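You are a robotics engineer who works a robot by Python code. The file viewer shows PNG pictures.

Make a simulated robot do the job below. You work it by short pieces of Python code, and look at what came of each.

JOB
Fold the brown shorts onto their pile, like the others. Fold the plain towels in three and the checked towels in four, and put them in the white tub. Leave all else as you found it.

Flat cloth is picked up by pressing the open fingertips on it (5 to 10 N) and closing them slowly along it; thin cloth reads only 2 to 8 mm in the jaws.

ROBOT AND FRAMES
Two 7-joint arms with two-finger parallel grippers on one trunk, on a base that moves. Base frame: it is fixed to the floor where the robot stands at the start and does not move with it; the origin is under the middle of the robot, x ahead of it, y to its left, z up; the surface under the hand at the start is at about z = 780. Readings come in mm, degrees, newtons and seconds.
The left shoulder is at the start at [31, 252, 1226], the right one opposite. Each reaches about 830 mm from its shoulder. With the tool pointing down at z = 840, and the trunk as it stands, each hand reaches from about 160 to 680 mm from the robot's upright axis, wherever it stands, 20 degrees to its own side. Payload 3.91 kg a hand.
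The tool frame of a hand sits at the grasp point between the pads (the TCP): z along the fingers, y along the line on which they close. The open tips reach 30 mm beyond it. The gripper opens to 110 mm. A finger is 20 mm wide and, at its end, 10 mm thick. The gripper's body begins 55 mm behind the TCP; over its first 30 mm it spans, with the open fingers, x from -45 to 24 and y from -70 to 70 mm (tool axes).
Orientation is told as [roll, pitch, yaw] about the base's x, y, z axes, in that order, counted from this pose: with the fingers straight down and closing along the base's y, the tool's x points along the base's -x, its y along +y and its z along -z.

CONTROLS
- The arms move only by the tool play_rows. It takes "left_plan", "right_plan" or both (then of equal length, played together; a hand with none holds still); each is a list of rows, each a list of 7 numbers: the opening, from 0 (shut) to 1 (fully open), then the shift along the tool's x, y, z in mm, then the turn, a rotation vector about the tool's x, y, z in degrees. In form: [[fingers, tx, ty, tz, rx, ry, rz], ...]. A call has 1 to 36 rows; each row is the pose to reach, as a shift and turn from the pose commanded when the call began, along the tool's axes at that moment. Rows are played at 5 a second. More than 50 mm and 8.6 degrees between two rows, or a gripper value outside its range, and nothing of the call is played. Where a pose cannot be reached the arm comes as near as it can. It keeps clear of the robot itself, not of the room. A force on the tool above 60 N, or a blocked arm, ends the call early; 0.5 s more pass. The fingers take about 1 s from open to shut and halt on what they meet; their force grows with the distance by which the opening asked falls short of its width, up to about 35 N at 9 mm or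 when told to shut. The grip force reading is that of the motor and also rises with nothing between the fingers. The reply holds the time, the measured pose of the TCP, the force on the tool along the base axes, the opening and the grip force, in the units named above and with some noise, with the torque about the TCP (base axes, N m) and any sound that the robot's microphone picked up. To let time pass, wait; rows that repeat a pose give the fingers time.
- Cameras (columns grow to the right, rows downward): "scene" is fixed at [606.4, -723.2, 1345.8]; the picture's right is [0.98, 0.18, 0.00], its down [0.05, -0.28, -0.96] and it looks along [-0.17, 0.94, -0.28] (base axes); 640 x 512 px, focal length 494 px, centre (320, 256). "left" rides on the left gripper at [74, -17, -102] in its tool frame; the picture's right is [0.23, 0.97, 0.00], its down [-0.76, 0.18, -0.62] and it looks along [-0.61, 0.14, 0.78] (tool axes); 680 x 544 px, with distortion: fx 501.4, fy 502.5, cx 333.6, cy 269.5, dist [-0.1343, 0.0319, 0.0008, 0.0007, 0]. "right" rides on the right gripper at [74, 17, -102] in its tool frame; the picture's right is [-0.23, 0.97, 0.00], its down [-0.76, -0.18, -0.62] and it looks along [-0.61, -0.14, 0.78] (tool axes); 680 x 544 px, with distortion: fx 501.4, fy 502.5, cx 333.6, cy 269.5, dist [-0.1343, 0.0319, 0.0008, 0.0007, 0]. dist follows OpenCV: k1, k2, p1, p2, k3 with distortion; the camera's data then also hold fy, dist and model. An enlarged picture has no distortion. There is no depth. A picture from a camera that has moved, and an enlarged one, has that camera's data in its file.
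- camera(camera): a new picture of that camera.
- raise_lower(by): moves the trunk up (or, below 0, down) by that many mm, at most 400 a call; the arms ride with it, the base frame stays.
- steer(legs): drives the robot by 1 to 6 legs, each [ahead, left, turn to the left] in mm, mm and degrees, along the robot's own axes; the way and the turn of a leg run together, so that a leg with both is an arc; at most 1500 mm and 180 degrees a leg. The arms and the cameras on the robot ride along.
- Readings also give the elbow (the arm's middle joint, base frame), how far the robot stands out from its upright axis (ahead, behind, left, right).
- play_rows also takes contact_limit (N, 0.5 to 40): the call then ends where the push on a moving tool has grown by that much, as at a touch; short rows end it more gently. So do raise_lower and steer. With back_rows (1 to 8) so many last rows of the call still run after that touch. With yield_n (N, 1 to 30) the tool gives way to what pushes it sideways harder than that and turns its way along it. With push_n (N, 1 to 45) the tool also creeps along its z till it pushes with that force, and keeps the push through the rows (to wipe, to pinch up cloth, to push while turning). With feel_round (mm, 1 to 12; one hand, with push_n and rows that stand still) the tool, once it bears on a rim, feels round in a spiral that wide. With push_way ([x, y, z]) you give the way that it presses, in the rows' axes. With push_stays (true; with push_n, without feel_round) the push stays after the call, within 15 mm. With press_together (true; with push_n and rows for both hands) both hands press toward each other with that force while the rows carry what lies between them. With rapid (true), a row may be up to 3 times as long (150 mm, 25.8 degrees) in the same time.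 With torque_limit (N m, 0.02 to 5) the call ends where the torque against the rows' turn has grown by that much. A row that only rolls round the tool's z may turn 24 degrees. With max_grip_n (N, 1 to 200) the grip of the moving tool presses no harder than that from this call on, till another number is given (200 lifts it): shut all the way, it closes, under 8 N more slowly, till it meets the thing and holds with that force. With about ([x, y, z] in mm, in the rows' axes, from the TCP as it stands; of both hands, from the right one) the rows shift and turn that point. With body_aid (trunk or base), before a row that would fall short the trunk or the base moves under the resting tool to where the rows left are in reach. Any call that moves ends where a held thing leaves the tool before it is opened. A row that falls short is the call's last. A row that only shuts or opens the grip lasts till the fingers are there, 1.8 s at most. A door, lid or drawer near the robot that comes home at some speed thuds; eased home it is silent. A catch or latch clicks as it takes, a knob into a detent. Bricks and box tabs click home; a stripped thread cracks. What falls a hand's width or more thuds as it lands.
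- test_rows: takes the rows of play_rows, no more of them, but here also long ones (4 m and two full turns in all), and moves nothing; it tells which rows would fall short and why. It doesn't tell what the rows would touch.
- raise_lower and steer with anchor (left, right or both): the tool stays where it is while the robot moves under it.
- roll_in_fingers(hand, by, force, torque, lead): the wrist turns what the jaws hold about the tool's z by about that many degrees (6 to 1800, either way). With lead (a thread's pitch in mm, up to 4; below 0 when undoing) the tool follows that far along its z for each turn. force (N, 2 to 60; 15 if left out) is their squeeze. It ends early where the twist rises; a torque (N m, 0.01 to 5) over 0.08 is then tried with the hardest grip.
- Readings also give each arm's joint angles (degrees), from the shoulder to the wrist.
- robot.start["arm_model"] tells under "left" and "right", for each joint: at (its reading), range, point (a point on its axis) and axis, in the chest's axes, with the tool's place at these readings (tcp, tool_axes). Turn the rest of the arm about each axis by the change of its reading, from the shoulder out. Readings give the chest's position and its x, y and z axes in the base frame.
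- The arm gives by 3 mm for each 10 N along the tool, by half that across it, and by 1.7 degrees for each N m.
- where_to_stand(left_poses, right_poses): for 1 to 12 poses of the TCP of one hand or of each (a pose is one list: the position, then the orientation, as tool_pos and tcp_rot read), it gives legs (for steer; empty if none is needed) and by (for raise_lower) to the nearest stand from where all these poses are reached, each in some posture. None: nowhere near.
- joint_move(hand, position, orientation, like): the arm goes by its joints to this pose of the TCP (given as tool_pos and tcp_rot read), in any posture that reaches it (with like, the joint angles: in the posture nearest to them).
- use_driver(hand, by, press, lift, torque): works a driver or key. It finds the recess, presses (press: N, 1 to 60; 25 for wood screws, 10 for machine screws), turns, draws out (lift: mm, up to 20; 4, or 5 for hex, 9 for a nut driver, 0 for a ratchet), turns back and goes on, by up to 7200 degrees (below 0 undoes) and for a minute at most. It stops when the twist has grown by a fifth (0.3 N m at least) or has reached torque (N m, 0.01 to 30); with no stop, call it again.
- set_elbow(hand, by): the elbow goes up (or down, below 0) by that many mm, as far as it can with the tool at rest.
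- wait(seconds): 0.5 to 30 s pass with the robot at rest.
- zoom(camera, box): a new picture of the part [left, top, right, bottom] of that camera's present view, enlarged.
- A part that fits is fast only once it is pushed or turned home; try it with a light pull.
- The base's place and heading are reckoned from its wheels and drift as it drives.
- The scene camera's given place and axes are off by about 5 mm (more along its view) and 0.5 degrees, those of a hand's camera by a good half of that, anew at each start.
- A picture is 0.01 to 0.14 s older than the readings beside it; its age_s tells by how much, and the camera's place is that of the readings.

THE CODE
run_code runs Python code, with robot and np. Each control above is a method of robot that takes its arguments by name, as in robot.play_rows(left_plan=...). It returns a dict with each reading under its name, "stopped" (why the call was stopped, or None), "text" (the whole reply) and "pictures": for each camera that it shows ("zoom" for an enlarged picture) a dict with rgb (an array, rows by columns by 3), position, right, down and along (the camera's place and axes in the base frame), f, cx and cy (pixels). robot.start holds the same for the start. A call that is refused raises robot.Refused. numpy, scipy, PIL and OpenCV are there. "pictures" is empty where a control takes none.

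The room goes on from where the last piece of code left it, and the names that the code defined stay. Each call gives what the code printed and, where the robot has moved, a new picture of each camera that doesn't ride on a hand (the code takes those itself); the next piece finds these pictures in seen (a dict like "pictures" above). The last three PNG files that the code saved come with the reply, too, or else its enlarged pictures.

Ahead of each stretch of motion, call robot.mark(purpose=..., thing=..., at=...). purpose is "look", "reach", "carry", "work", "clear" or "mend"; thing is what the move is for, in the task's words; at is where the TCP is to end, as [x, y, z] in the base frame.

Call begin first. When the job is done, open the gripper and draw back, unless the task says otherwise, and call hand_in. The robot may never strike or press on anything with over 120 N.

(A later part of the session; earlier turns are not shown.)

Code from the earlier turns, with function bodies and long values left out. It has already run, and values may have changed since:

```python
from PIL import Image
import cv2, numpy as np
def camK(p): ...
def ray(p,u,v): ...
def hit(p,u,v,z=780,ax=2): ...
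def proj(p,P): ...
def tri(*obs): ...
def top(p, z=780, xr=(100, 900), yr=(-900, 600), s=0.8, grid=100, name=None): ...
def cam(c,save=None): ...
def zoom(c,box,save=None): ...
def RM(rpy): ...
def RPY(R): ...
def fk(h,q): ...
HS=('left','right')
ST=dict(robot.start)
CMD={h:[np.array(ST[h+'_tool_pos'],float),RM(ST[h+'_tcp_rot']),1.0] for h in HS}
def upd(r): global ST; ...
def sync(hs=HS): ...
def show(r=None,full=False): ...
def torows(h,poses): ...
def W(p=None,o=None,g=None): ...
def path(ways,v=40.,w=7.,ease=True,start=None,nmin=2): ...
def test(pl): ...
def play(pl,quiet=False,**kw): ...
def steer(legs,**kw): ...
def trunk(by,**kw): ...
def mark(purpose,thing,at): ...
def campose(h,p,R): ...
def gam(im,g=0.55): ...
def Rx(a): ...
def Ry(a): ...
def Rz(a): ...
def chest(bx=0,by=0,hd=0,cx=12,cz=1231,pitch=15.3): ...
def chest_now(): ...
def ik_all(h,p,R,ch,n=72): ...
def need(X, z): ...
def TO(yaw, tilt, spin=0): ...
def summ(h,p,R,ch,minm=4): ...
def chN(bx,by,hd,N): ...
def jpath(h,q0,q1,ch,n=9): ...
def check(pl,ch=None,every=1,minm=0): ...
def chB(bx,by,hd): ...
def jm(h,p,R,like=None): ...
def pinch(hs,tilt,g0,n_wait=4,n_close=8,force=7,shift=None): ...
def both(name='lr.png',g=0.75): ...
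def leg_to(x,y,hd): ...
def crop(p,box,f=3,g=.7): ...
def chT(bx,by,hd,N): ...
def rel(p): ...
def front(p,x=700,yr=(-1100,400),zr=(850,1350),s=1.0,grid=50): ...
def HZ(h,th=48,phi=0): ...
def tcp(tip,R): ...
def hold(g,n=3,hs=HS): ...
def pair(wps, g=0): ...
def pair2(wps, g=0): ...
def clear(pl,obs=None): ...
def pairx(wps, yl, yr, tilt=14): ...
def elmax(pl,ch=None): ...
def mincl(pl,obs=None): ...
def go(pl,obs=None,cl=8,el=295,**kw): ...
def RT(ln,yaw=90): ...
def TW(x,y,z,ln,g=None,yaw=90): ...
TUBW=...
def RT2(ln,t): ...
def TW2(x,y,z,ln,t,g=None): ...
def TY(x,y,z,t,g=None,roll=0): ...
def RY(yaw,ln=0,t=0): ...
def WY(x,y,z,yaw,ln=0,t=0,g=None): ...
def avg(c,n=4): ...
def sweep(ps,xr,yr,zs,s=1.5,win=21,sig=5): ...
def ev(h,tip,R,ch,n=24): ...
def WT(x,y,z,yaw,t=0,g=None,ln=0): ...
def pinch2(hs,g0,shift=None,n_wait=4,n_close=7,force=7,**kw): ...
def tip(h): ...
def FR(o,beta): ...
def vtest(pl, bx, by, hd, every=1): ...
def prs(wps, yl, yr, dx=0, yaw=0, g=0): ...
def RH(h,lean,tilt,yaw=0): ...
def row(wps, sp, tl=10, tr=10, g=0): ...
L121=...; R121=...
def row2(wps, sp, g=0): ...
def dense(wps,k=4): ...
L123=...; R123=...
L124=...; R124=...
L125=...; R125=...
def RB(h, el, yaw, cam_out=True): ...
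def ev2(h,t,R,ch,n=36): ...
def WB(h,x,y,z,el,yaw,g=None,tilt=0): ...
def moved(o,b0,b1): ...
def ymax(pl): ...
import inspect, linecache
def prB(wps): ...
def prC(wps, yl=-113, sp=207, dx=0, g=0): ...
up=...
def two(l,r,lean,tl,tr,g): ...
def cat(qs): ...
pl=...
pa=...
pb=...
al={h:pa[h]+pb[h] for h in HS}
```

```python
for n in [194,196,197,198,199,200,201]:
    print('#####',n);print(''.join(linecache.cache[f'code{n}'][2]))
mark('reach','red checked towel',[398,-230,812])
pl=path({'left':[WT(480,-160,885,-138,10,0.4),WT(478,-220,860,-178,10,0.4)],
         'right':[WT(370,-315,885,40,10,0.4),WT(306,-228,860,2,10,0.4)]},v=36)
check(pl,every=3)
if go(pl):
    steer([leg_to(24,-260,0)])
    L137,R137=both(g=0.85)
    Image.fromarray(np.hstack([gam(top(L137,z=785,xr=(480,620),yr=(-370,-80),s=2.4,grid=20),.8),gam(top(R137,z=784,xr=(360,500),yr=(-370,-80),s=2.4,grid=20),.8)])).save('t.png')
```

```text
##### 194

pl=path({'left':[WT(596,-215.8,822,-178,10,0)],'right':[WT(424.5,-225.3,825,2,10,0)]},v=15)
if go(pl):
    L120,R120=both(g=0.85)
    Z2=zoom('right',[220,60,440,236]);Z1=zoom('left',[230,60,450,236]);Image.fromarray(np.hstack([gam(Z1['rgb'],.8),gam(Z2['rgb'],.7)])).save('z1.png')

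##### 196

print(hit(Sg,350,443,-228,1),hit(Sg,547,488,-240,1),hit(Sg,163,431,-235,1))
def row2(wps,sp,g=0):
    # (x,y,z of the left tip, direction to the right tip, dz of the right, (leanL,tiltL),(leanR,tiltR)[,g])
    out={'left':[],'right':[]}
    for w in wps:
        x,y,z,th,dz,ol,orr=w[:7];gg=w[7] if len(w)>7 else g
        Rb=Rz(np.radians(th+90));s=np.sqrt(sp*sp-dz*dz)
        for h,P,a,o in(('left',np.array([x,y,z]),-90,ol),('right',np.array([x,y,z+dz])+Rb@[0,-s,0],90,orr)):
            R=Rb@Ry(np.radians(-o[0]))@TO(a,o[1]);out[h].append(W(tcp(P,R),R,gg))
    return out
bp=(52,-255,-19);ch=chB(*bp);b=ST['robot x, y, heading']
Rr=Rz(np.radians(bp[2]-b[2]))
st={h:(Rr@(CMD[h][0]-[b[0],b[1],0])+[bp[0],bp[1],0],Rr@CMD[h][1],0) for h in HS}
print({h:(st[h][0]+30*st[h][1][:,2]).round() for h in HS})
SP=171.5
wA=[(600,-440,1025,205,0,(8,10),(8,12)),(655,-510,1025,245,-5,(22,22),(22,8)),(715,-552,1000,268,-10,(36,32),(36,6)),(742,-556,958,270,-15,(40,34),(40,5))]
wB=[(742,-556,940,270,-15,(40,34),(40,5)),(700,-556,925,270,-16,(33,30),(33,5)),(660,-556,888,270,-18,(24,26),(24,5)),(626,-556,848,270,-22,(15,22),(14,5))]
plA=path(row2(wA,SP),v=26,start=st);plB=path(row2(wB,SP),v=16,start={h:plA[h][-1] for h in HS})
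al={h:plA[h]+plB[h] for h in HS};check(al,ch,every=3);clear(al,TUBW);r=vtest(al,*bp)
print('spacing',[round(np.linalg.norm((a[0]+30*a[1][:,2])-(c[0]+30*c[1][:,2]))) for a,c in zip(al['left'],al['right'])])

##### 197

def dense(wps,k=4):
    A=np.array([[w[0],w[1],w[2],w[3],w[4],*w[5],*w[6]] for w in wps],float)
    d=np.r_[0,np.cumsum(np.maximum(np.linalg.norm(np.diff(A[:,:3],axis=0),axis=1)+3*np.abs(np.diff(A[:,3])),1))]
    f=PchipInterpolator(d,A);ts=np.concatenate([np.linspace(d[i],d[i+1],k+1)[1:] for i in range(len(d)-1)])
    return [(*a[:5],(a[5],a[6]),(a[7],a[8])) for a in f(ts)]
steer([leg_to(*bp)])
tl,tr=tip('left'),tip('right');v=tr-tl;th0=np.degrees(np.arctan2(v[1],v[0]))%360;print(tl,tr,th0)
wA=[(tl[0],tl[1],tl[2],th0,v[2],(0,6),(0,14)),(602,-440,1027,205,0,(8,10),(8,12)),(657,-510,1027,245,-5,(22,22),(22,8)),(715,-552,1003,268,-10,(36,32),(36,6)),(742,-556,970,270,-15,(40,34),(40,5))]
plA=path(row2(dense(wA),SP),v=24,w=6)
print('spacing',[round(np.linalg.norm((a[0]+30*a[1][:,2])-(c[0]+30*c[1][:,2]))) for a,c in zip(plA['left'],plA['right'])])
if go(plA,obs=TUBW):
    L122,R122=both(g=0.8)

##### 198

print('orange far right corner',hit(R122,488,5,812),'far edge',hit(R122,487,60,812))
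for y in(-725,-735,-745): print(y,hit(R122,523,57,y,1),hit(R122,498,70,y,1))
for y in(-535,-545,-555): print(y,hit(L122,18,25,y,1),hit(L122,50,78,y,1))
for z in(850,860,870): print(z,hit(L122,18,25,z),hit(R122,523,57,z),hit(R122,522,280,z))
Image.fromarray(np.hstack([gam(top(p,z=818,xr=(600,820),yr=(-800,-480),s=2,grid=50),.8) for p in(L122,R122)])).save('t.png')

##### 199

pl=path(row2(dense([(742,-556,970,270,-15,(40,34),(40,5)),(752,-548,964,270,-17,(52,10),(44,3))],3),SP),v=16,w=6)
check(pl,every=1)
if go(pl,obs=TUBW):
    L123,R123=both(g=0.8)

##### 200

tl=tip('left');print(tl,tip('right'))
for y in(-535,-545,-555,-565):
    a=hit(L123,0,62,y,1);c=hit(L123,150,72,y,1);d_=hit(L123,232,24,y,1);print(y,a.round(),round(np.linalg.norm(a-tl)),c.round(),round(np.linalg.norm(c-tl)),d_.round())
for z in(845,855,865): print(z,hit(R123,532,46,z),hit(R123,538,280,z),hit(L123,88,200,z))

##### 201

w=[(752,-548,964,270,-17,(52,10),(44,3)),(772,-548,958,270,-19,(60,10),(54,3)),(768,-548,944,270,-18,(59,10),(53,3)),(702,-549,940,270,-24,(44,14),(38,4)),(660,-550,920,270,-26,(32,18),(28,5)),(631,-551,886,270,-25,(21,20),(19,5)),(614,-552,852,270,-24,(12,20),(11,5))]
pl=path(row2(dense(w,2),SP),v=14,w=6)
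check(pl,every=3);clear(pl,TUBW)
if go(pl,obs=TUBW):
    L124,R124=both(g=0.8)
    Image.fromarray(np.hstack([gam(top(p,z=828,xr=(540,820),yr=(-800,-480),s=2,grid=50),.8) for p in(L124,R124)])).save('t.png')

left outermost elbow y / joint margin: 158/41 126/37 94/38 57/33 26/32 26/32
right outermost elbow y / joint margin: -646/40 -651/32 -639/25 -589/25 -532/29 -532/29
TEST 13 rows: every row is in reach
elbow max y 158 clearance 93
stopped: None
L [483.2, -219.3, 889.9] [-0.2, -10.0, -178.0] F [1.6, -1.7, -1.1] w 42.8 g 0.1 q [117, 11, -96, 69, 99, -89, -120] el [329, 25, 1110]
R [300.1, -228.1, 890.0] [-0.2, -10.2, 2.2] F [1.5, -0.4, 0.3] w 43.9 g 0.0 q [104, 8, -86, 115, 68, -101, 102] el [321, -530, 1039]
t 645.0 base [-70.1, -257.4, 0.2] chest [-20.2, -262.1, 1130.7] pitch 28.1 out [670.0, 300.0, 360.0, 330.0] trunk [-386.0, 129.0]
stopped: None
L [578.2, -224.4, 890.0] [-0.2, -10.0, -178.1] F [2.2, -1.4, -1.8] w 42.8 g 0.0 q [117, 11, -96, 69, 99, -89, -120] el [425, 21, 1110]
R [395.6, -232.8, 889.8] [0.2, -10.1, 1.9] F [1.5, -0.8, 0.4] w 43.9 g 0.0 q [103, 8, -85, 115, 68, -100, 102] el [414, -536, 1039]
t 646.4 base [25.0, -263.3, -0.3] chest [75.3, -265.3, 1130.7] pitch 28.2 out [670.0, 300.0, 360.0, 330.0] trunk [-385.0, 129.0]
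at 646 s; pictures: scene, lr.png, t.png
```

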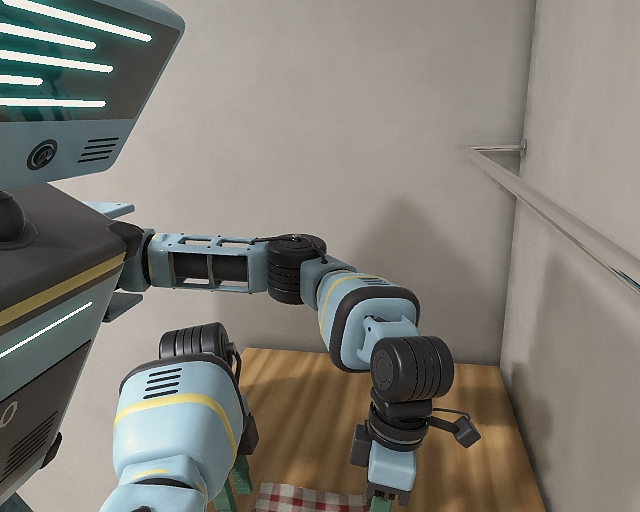

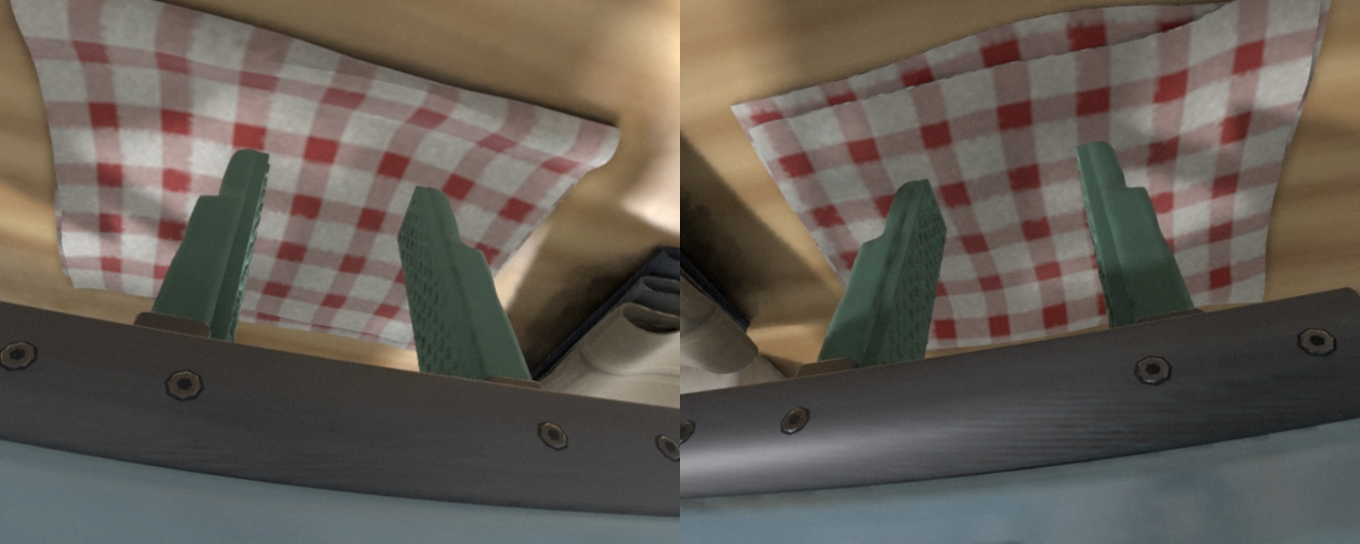

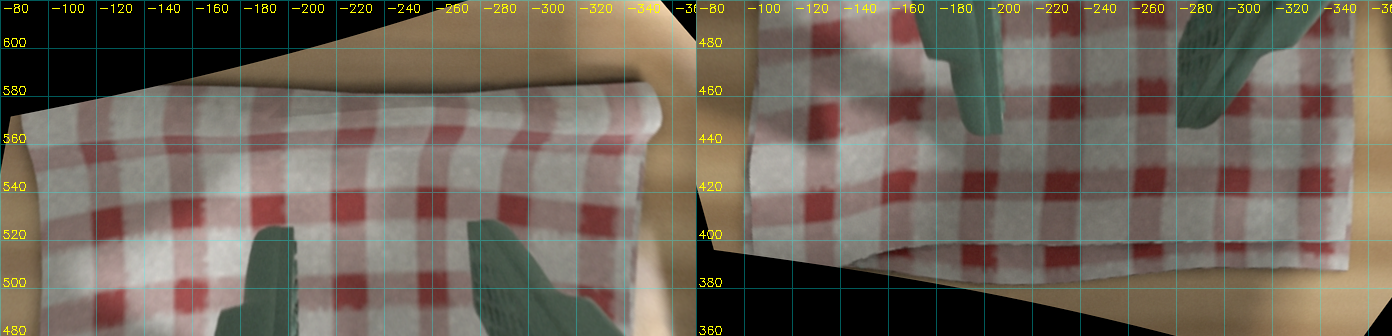

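```python
pl=path({'left':[WT(574,-221,796,-178,10,0.4)],'right':[WT(401.3,-227.5,795,2,10,0.4)]},v=25)
if go(pl,quiet=True):
    mark('work','red checked towel',[396,-228,1050])
    pinch2(['left','right'],0.4,n_wait=5,n_close=9,force=8)
    print(tip('left'),tip('right'))
    tl,tr=tip('left'),tip('right')
    pl=path({'left':[WT(tl[0],tl[1],822,-178,10,0)],'right':[WT(tr[0],tr[1],825,2,10,0)]},v=15)
    if go(pl):
        L138,R138=both(g=0.85)
        Z2=zoom('right',[220,60,440,236]);Z1=zoom('left',[230,60,450,236]);Image.fromarray(np.hstack([gam(Z1['rgb'],.8),gam(Z2['rgb'],.7)])).save('z1.png')
```

```text
TEST 3 rows: every row is in reach
elbow max y 21 clearance 93
stopped: None
L [579.4, -220.7, 809.4] [-0.1, -10.0, -177.9] F [0.8, -0.1, 8.4] w 8.8 g 12.1 q [108, 10, -97, 64, 94, -84, -123] el [421, 12, 1061]
R [395.6, -227.7, 812.7] [0.0, -10.2, 1.9] F [1.0, 0.0, 8.6] w 8.8 g 29.9 q [96, 8, -92, 110, 58, -95, 100] el [401, -535, 996]
t 657.9 base [25.4, -263.3, -0.3] chest [73.3, -265.2, 1130.9] pitch 28.0 out [670.0, 300.0, 350.0, 320.0] trunk [-385.0, 129.0]
[ 574.2 -220.9  779.9] [ 400.8 -227.5  783.2]
TEST 3 rows: every row is in reach
elbow max y 20 clearance 91
!! off left 4.6 0.2
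stopped: None
L [577.8, -221.2, 847.3] [-0.1, -10.2, -178.0] F [1.5, -1.7, -0.9] w 2.0 g 35.1 q [111, 11, -95, 68, 95, -87, -121] el [423, 20, 1079]
R [395.5, -228.2, 851.0] [-0.2, -10.1, 1.9] F [1.4, -0.5, 0.1] w 8.5 g 28.6 q [99, 8, -88, 113, 62, -99, 100] el [407, -533, 1012]
t 659.6 base [25.4, -263.3, -0.3] chest [74.8, -265.3, 1130.9] pitch 28.1 out [670.0, 300.0, 360.0, 320.0] trunk [-385.0, 129.0]
at 660 s; pictures: scene, lr.png, z1.png
```

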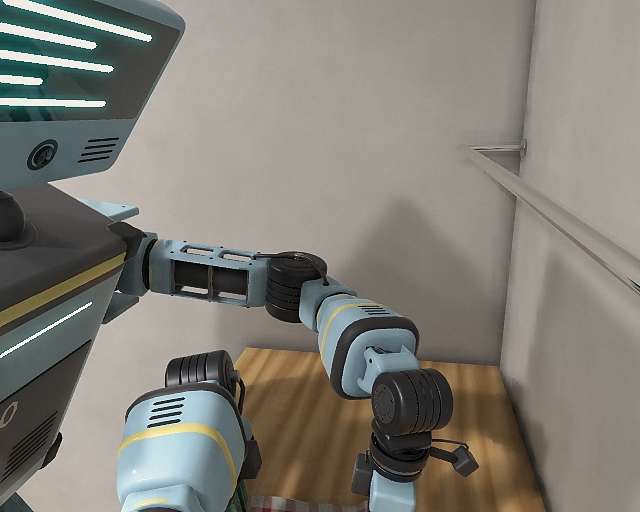

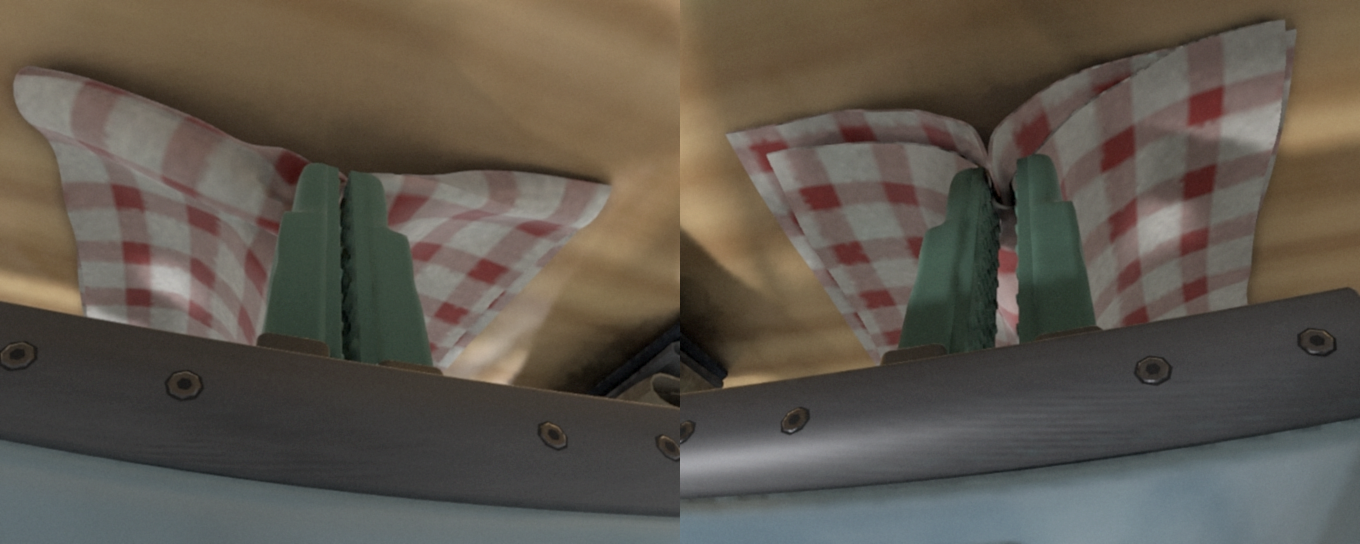

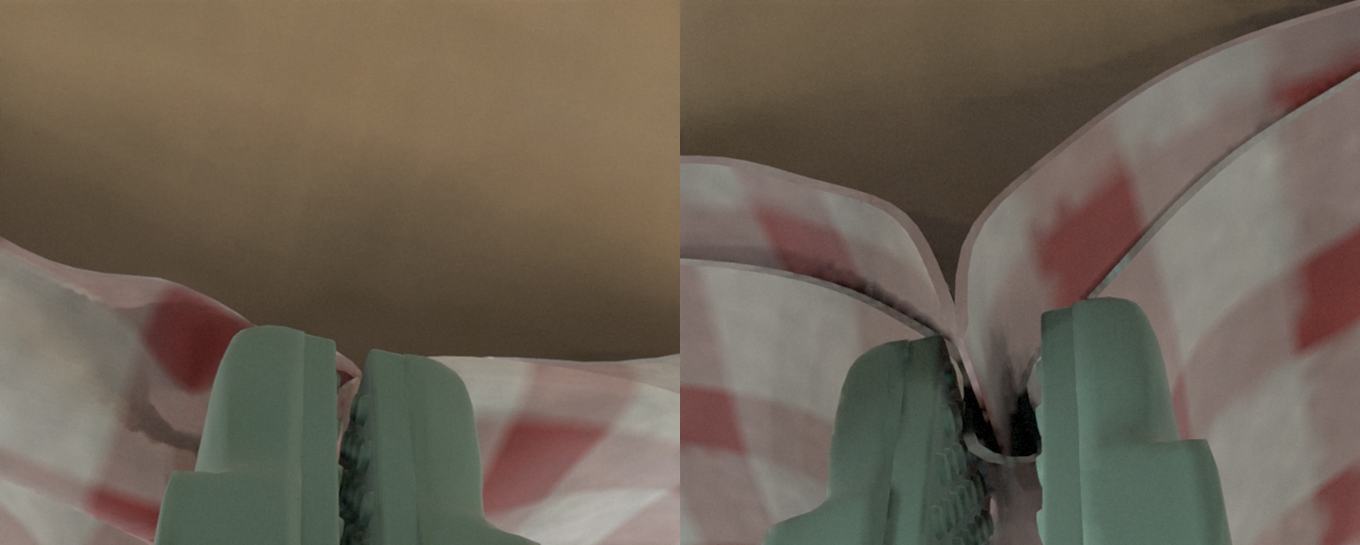

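```python
pl=path({'left':[WT(573.5,-221,900,-178,10,0),WT(573.5,-221,1030,-178,6,0)],'right':[WT(401,-227.5,903,2,10,0),WT(401,-227.5,1033,2,14,0)]},v=24)
check(pl,every=3)
mark('carry','folded red towel',[610,-730,875])
if go(pl):
    L139,R139=both(g=0.85)
    Sg=zoom('scene',[200,360,420,512]);Image.fromarray(gam(Sg['rgb'],.75)).save('z1.png')
```

```text
left outermost elbow y / joint margin: 21/32 26/33 27/30 25/25 25/24
right outermost elbow y / joint margin: -533/29 -531/29 -531/29 -533/24 -534/23
TEST 11 rows: every row is in reach
elbow max y 27 clearance 124
stopped: None
L [575.6, -220.8, 1059.4] [0.1, -5.6, -177.9] F [1.4, -1.2, -1.1] w 2.0 g 35.0 q [130, 12, -86, 71, 104, -102, -117] el [417, 27, 1191]
R [393.0, -227.8, 1058.3] [-0.2, -14.0, 1.9] F [1.3, -0.3, -0.1] w 8.5 g 27.3 q [132, 7, -80, 113, 94, -99, 104] el [414, -528, 1208]
t 662.4 base [25.4, -263.3, -0.3] chest [74.8, -265.5, 1130.0] pitch 28.2 out [660.0, 300.0, 360.0, 320.0] trunk [-385.0, 129.0]
at 663 s; pictures: scene, lr.png, z1.png
```

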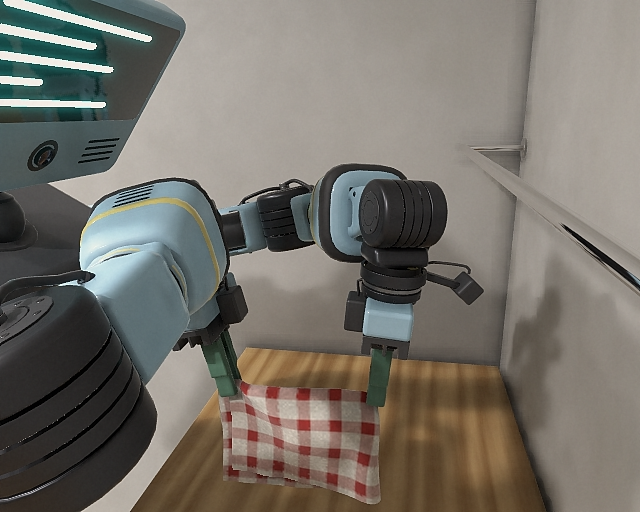

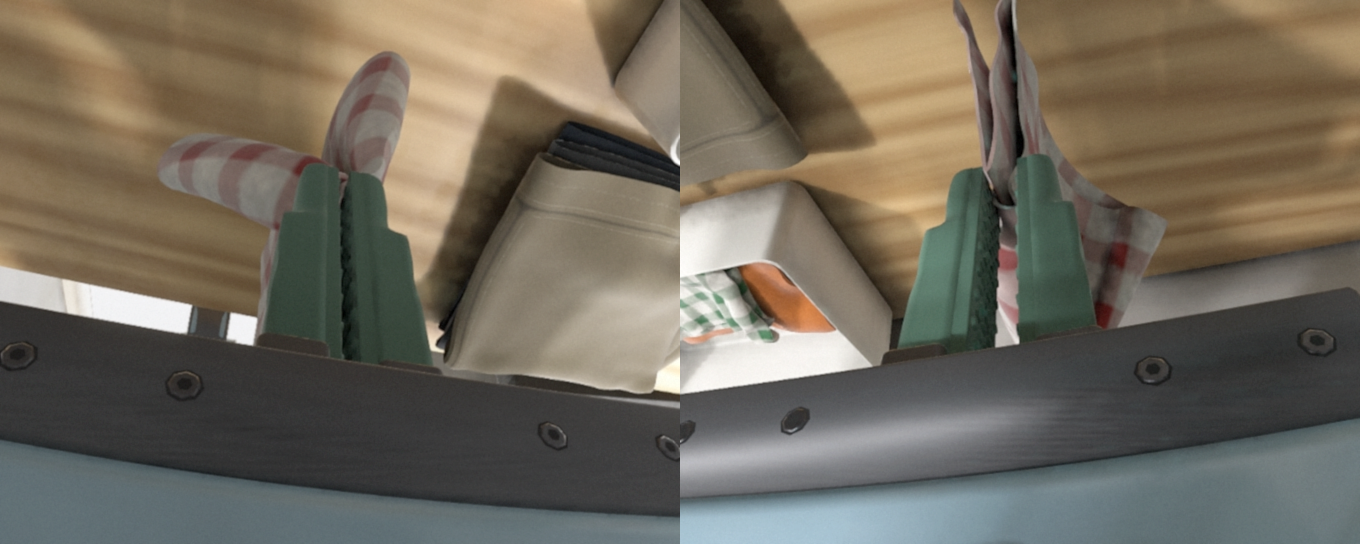

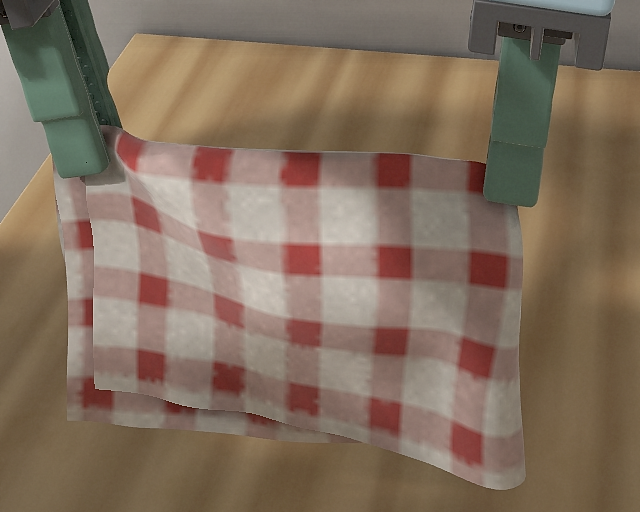

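```python
Image.fromarray(np.hstack([gam(top(p,z=835,xr=(540,820),yr=(-800,-430),s=2,grid=50),.8) for p in(L125,R125)])).save('t.png')
Image.fromarray(np.hstack([gam(p['rgb'],.8) for p in(L125,R125)])).save('z2.png')
Image.fromarray(np.vstack([np.hstack([gam(p['rgb'],.8) for p in q]) for q in((L121,R121),(L123,R123),(L124,R124))])).resize((1020,1224)).save('z1.png')
print(hit(Sg,68,420,-232,1),hit(Sg,510,490,-240,1),hit(Sg,300,152,-224,1))
print(tri((L139,165,175),(R139,487,220)))
```

```text
[ 390.  -232.   892.4] [ 583.7 -240.   895.4] [ 493.7 -224.  1032.3]
(array([ 510.7, -155.5,  956.6]), [2.9, 2.9])
at 663 s; pictures: t.png, z2.png, z1.png
```

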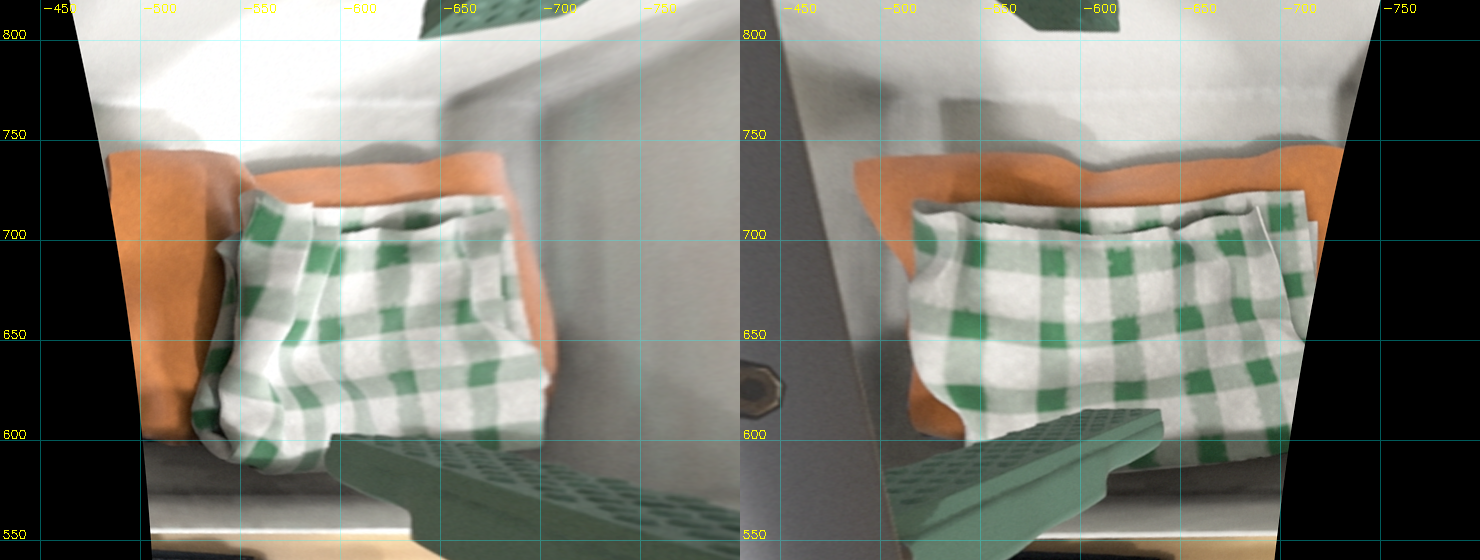

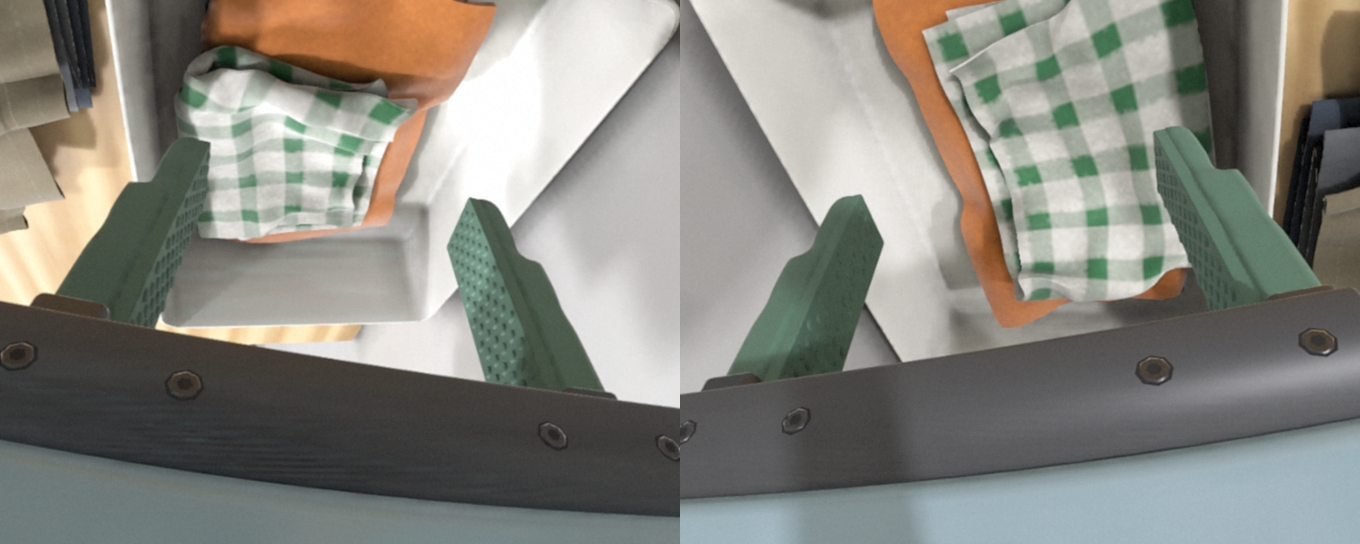

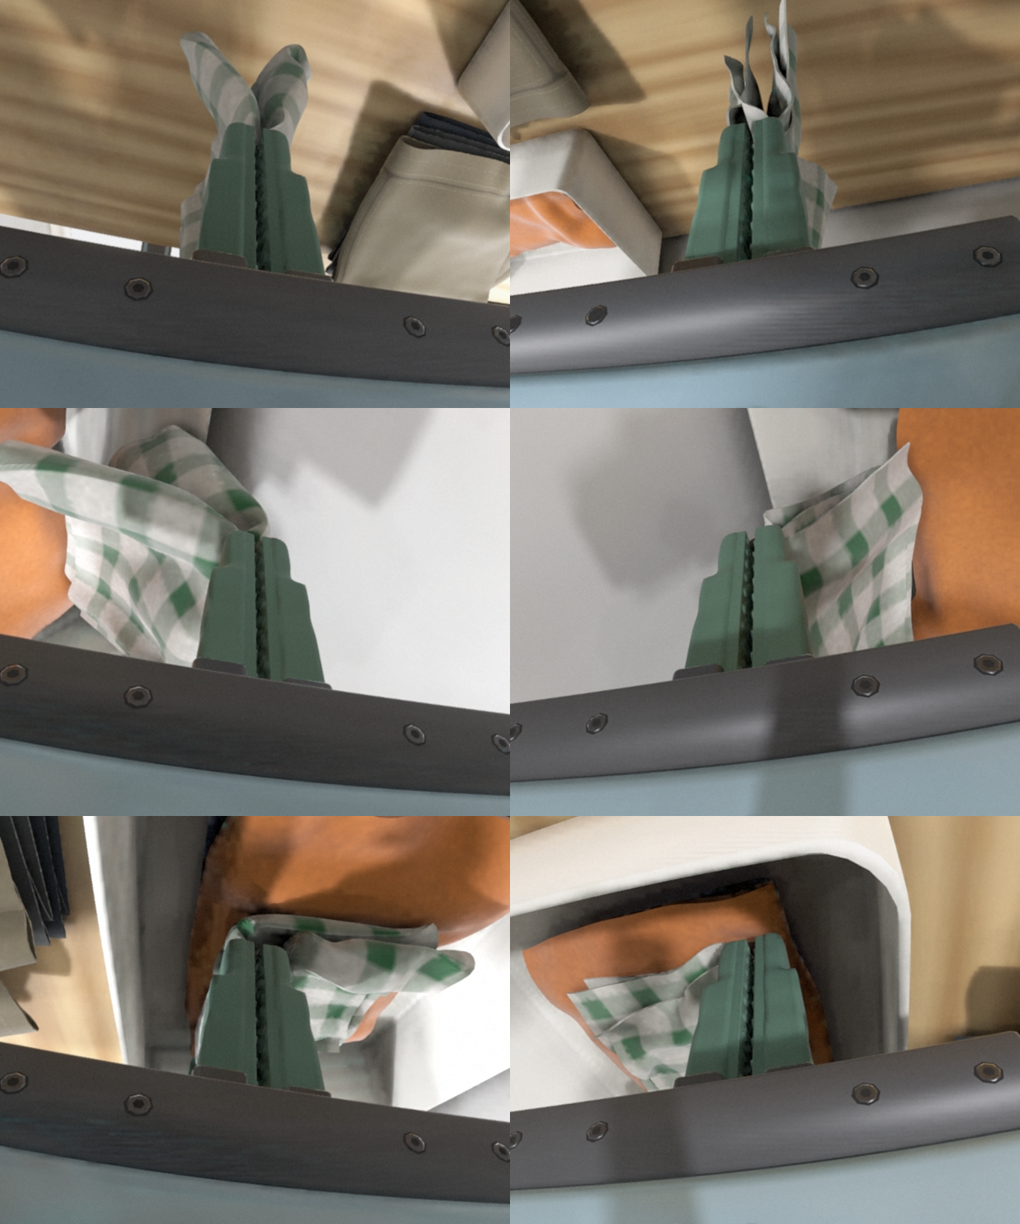

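```python
def sweepz(pa,pb,x,y,r=14):
    best=[]
    for z in np.arange(805,875,1.5):
        A,B=[cv2.cvtColor(top(p,z=z,xr=(x-r,x+r),yr=(y-r+o,y+r+o),s=2,grid=0),cv2.COLOR_RGB2GRAY).astype(float) for p,o in((pa,0),(pb,-9))]
        if A.shape!=B.shape or A.std()<1 or B.std()<1: continue
        best.append((np.corrcoef(A.ravel(),B.ravel())[0,1],z))
    best.sort(reverse=True);return (round(best[0][0],2),best[0][1])
for x in(700,665,630):
    print(x,[sweepz(L125,R125,x,y,20) for y in(-560,-590,-620,-650,-680)])
print('far left corner',tri((L125,417,101),(R125,340,298)),'far right corner',tri((L125,362,226),(R125,244,30)))
bp=(52,-255,-19);ch=chB(*bp);b=ST['robot x, y, heading']
st={h:moved(CMD[h],b,bp) for h in HS}
tl,tr=[st[h][0]+30*st[h][1][:,2] for h in HS];v=tr-tl;th0=np.degrees(np.arctan2(v[1],v[0]))%360;SP=172.5;print(tl,tr,th0,np.linalg.norm(v))
wA=[(tl[0],tl[1],tl[2],th0,v[2],(0,6),(0,14)),(600,-435,1037,205,0,(8,10),(8,12)),(657,-497,1037,245,-5,(24,18),(22,8)),(715,-528,1018,268,-10,(44,16),(38,5)),(750,-530,990,270,-15,(60,10),(54,3))]
plA=path(row2(dense(wA),SP),v=24,w=6,start=st);check(plA,ch,every=3);clear(plA,TUBW);r=vtest(plA,*bp)
```

```text
700 [(np.float64(0.31), np.float64(869.5)), (np.float64(0.61), np.float64(823.0)), (np.float64(0.86), np.float64(824.5)), (np.float64(0.42), np.float64(805.0)), (np.float64(0.5), np.float64(833.5))]
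665 [(np.float64(0.59), np.float64(847.0)), (np.float64(0.7), np.float64(860.5)), (np.float64(0.95), np.float64(823.0)), (np.float64(0.81), np.float64(824.5)), (np.float64(0.67), np.float64(827.5))]
630 [(np.float64(0.4), np.float64(844.0)), (np.float64(0.46), np.float64(817.0)), (np.float64(0.46), np.float64(809.5)), (np.float64(0.91), np.float64(823.0)), (np.float64(0.47), np.float64(830.5))]
far left corner (array([ 711.5, -535.6,  853. ]), [2.0, 2.0]) far right corner (array([ 733. , -707.4,  816.7]), [1.2, 1.2])
[ 584.7 -390.7 1030. ] [ 419.3 -341.5 1033. ] 163.45795045215755 172.64848681642135
left outermost elbow y / joint margin: -105/24 -108/26 -106/29 -102/34 -100/36 -102/36 -117/33 -149/28 -178/23 -190/20
right outermost elbow y / joint margin: -641/25 -701/24 -751/23 -780/25 -790/30 -788/32 -778/40 -760/47 -758/55 -759/55
left clearance {'near': (115, 26), 'far': (109, 26), 'l': (95, 26), 'r': (229, 26), 'pile': (181, 26), 'bodyz': (969, 26)}
right clearance {'near': (113, 26), 'far': (99, 26), 'l': (193, 8), 'r': (92, 26), 'pile': (180, 26), 'bodyz': (968, 26)}
TEST 28 rows: every row is in reach
at 663 s; pictures: scene
```

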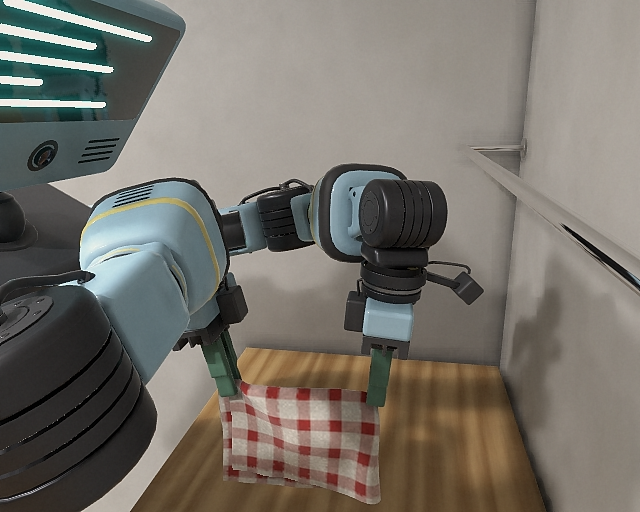

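```python
steer([leg_to(*bp)])
tl,tr=tip('left'),tip('right');v=tr-tl;th0=np.degrees(np.arctan2(v[1],v[0]))%360;print(tl,tr,th0)
wA=[(tl[0],tl[1],tl[2],th0,v[2],(0,6),(0,14)),(602,-445,1035,205,0,(8,10),(8,12)),(657,-515,1035,245,-3,(24,18),(22,8)),(715,-556,1014,268,-7,(44,16),(36,5)),(750,-562,978,270,-12,(60,10),(48,3))]
plA=path(row2(dense(wA),SP),v=24,w=6);clear(plA,TUBW)
if go(plA,obs=TUBW):
    L140,R140=both(g=0.8)
```

```text
stopped: None
L [587.1, -390.1, 1059.5] [0.2, -5.8, 163.4] F [1.1, -1.6, -1.3] w 2.0 g 34.9 q [130, 12, -86, 71, 104, -102, -117] el [517, -105, 1191]
R [411.3, -338.3, 1058.2] [-0.3, -14.0, -16.8] F [1.3, -0.9, 0.0] w 8.5 g 28.5 q [132, 7, -80, 113, 94, -99, 104] el [336, -630, 1207]
t 664.5 base [49.6, -255.3, -18.9] chest [98.4, -271.8, 1130.0] pitch 28.2 out [660.0, 300.0, 360.0, 320.0] trunk [-385.0, 130.0]
[ 584.2 -389.3 1029.7] [ 418.2 -340.5 1029.1] 163.61880326252478
left clearance {'near': (104, 26), 'far': (99, 26), 'l': (104, 26), 'r': (195, 26), 'pile': (170, 26), 'bodyz': (957, 26)}
right clearance {'near': (115, 26), 'far': (93, 26), 'l': (193, 7), 'r': (77, 26), 'pile': (182, 26), 'bodyz': (970, 26)}
TEST 27 rows: every row is in reach
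elbow max y -105 clearance 77
stopped: None
L [725.2, -556.7, 993.0] [60.3, -5.2, -98.8] F [0.5, -1.0, -0.8] w 2.0 g 35.1 q [126, -13, -114, 49, 49, -61, 6] el [465, -237, 1149]
R [728.3, -735.4, 985.7] [-48.1, -2.1, 92.1] F [0.6, -0.5, 0.2] w 8.2 g 27.9 q [111, 28, -74, 53, 76, -48, -86] el [279, -740, 1088]
t 670.7 base [49.7, -255.3, -18.9] chest [98.7, -272.2, 1129.6] pitch 28.2 out [830.0, 300.0, 320.0, 450.0] trunk [-385.0, 130.0]
at 671 s; pictures: scene, lr.png
```

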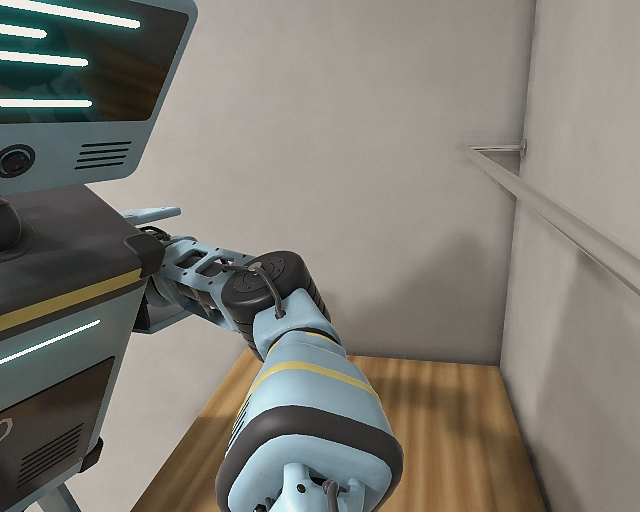

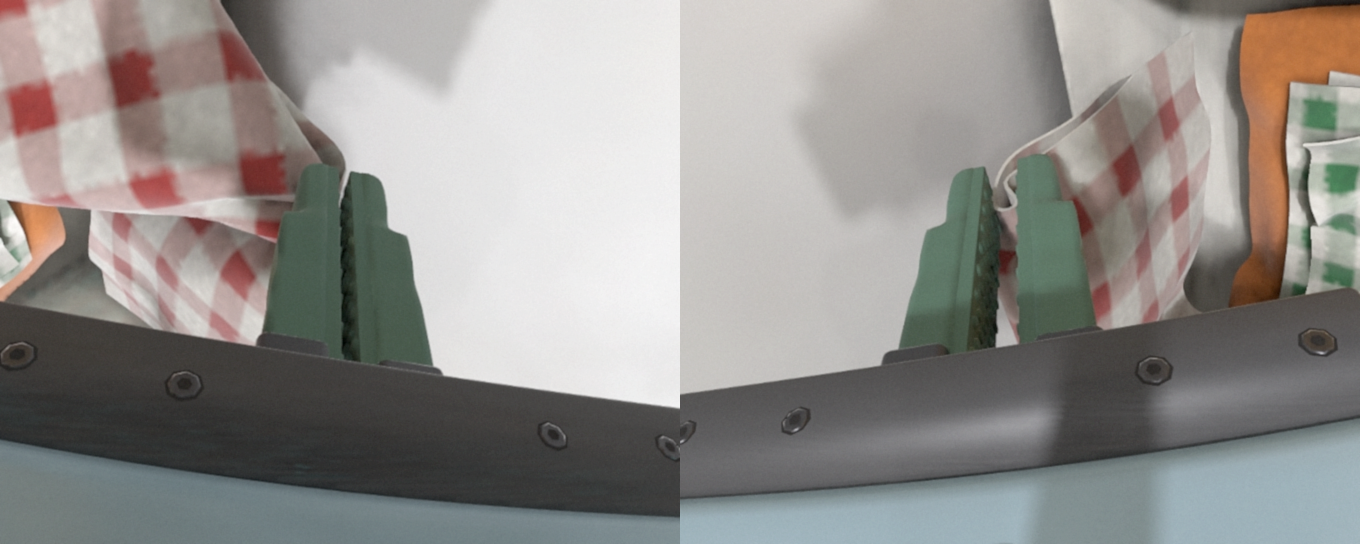

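```python
tl=tip('left');print(tl,tip('right'),L140['position'],R140['position'])
from scipy.optimize import least_squares
uv=[(265,177),(155,192),(135,80),(31,108),(238,55),(15,5)]
rs=[ray(L140,*q) for q in uv];rs=[(c,w/np.linalg.norm(w)) for c,w in rs]
def P(d): return [c+w*x for (c,w),x in zip(rs,d)]
for d0 in(140,155,170,185):
    print(d0,[ (p-tl).round().tolist() for p in P([d0]*6)])
for y in(-735,-745,-755): print(y,hit(R140,510,33,y,1).round(),np.linalg.norm(hit(R140,510,33,y,1)-tip('right')).round())
print(tri((R140,510,33),(L140,90,258)),tri((R140,510,33),(L140,107,295)))
Z1=zoom('left',[0,0,400,320]);Z2=zoom('right',[280,0,680,320]);Image.fromarray(np.hstack([gam(Z1['rgb'],.9),gam(Z2['rgb'],.9)])).save('z1.png')
print('green corner',hit(R140,611,82,820),'orange corner',hit(R140,567,14,812))
```

```text
[ 750. -562.  978.] [ 750.  -734.1  966. ] [ 640.  -466.1 1022.3] [ 644.3 -813.9 1038.5]
140 [[-18.0, 7.0, -13.0], [-40.0, 2.0, -33.0], [-31.0, 26.0, -48.0], [-54.0, 21.0, -60.0], [-11.0, 33.0, -32.0], [-48.0, 42.0, -69.0]]
155 [[-8.0, -2.0, -19.0], [-32.0, -8.0, -41.0], [-23.0, 18.0, -57.0], [-48.0, 13.0, -71.0], [-0.0, 26.0, -40.0], [-41.0, 36.0, -81.0]]
170 [[2.0, -12.0, -25.0], [-24.0, -18.0, -49.0], [-14.0, 10.0, -67.0], [-42.0, 5.0, -82.0], [10.0, 19.0, -48.0], [-34.0, 30.0, -93.0]]
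185 [[12.0, -21.0, -31.0], [-17.0, -28.0, -57.0], [-6.0, 3.0, -77.0], [-36.0, -3.0, -93.0], [21.0, 13.0, -56.0], [-28.0, 24.0, -105.0]]
-735 [ 771. -735.  838.] 130.0
-745 [ 755. -745.  863.] 103.0
-755 [ 739. -755.  889.] 81.0
(array([ 771. , -731.3,  824.8]), [6.8, 6.8]) (array([ 759.6, -740. ,  848.3]), [4.0, 4.0])
green corner [ 731. -711.  820.] orange corner [ 757.  -736.3  812. ]
at 672 s; pictures: z1.png
```

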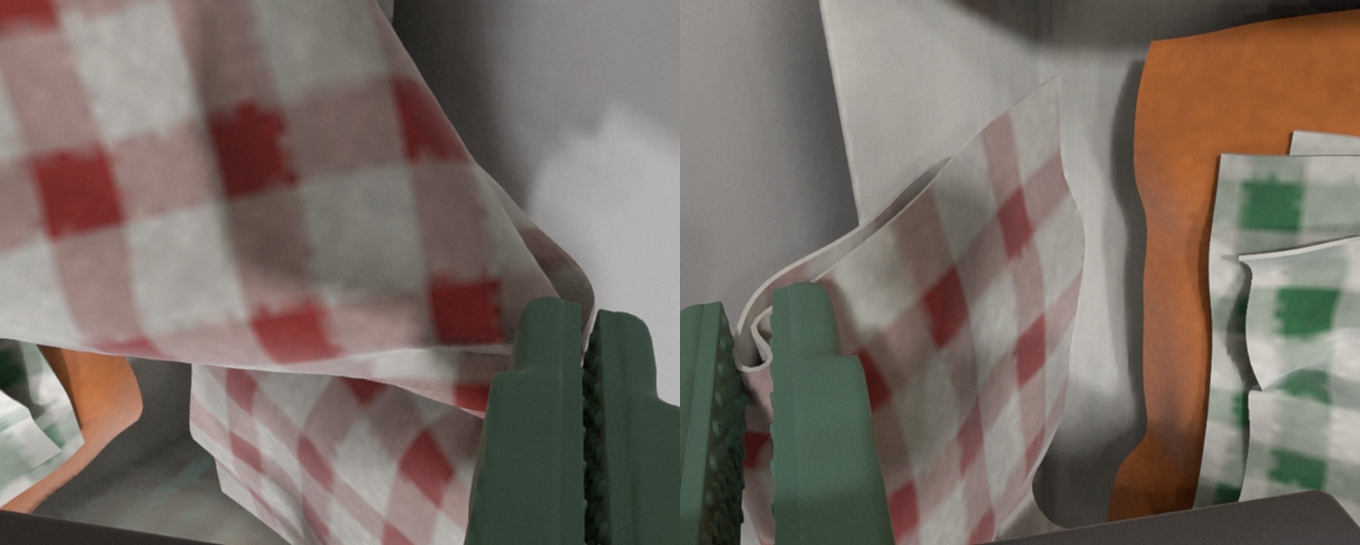

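```python
for bp_ in[(49.7,-255.3,-18.9),(58,-280,-15),(60,-290,-18),(60,-290,-12)]:
    ch=chB(*bp_);print(bp_)
    for x in(700,715):
        s_=[]
        for ln in(5,12,20,28):
            o=row2([(x,-562,850,270,-14,(ln,25),(ln,3))],SP)
            s_.append((ln,[int(round(ik_all(h,o[h][0][0],o[h][0][1],ch,36)[1])) for h in HS]))
        print('  ',x,s_)
for ln in(12,20,28):
    o=row2([(705,-562,850,270,-14,(ln,25),(ln,3))],SP);r=test(o)
```

```text
(49.7, -255.3, -18.9)
   700 [(5, [651, 688]), (12, [634, 664]), (20, [616, 637]), (28, [600, 613])]
   715 [(5, [662, 702]), (12, [645, 678]), (20, [626, 651]), (28, [610, 627])]
(58, -280, -15)
   700 [(5, [646, 655]), (12, [629, 631]), (20, [610, 604]), (28, [594, 580])]
   715 [(5, [658, 670]), (12, [640, 645]), (20, [621, 618]), (28, [604, 594])]
(60, -290, -18)
   700 [(5, [625, 664]), (12, [607, 639]), (20, [588, 612]), (28, [572, 588])]
   715 [(5, [636, 678]), (12, [618, 653]), (20, [599, 626]), (28, [583, 602])]
(60, -290, -12)
   700 [(5, [652, 638]), (12, [634, 613]), (20, [615, 586]), (28, [598, 562])]
   715 [(5, [663, 652]), (12, [645, 627]), (20, [626, 600]), (28, [609, 576])]
TEST 1 rows: right hand would fall short: row 1 (row 1: the arm is stretched; short by 37.0 mm and 11.0 degrees; the last pose is in reach with the trunk moved by -200.0 mm; with body_aid the robot looks for a place from which the rows are in reach)
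TEST 1 rows: every row is in reach
TEST 1 rows: every row is in reach
at 672 s; pictures: scene
```

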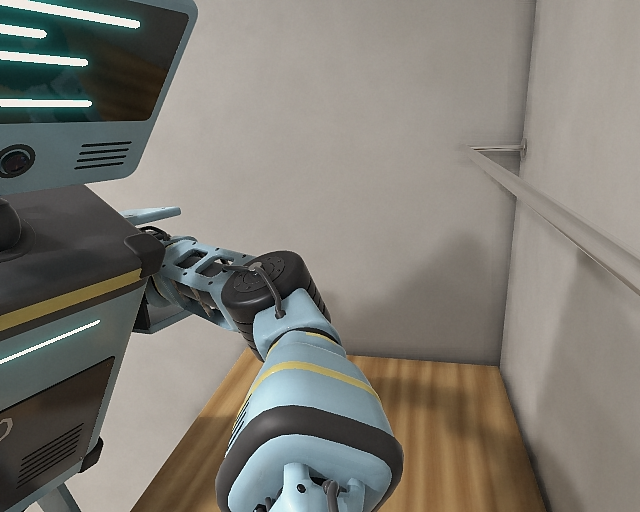

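```python
w=[(750,-562,978,270,-12,(60,10),(48,3)),(690,-562,1004,270,-8,(34,16),(30,4)),(588,-562,1004,270,-4,(4,14),(6,4))]
pl=path(row2(dense(w,2),SP),v=20,w=6);check(pl,every=3);clear(pl,TUBW)
if go(pl,obs=TUBW):
    L141,R141=both(g=0.8)
```

```text
left outermost elbow y / joint margin: -225/13 -209/16 -207/17 -215/15 -219/14
right outermost elbow y / joint margin: -744/52 -746/50 -748/42 -753/35 -757/30
left clearance {'near': (109, 0), 'far': (104, 0), 'l': (109, 0), 'r': (199, 0), 'pile': (175, 0), 'bodyz': (964, 0)}
right clearance {'near': (115, 11), 'far': (98, 0), 'l': (262, 0), 'r': (81, 0), 'pile': (175, 11), 'bodyz': (976, 0)}
TEST 12 rows: every row is in reach
elbow max y -207 clearance 81
stopped: None
L [585.7, -555.2, 1033.3] [4.2, -14.0, -91.0] F [0.9, -1.2, -1.1] w 2.0 g 35.3 q [127, -9, -85, 48, 94, -84, -14] el [473, -221, 1172]
R [585.6, -736.9, 1029.8] [-5.9, -3.8, 90.3] F [1.0, -0.4, -0.4] w 8.2 g 27.8 q [122, 32, -78, 58, 89, -97, -83] el [265, -755, 1149]
t 674.5 base [49.7, -255.3, -18.9] chest [98.6, -272.2, 1130.2] pitch 28.2 out [720.0, 300.0, 320.0, 470.0] trunk [-385.0, 130.0]
at 675 s; pictures: scene, lr.png
```

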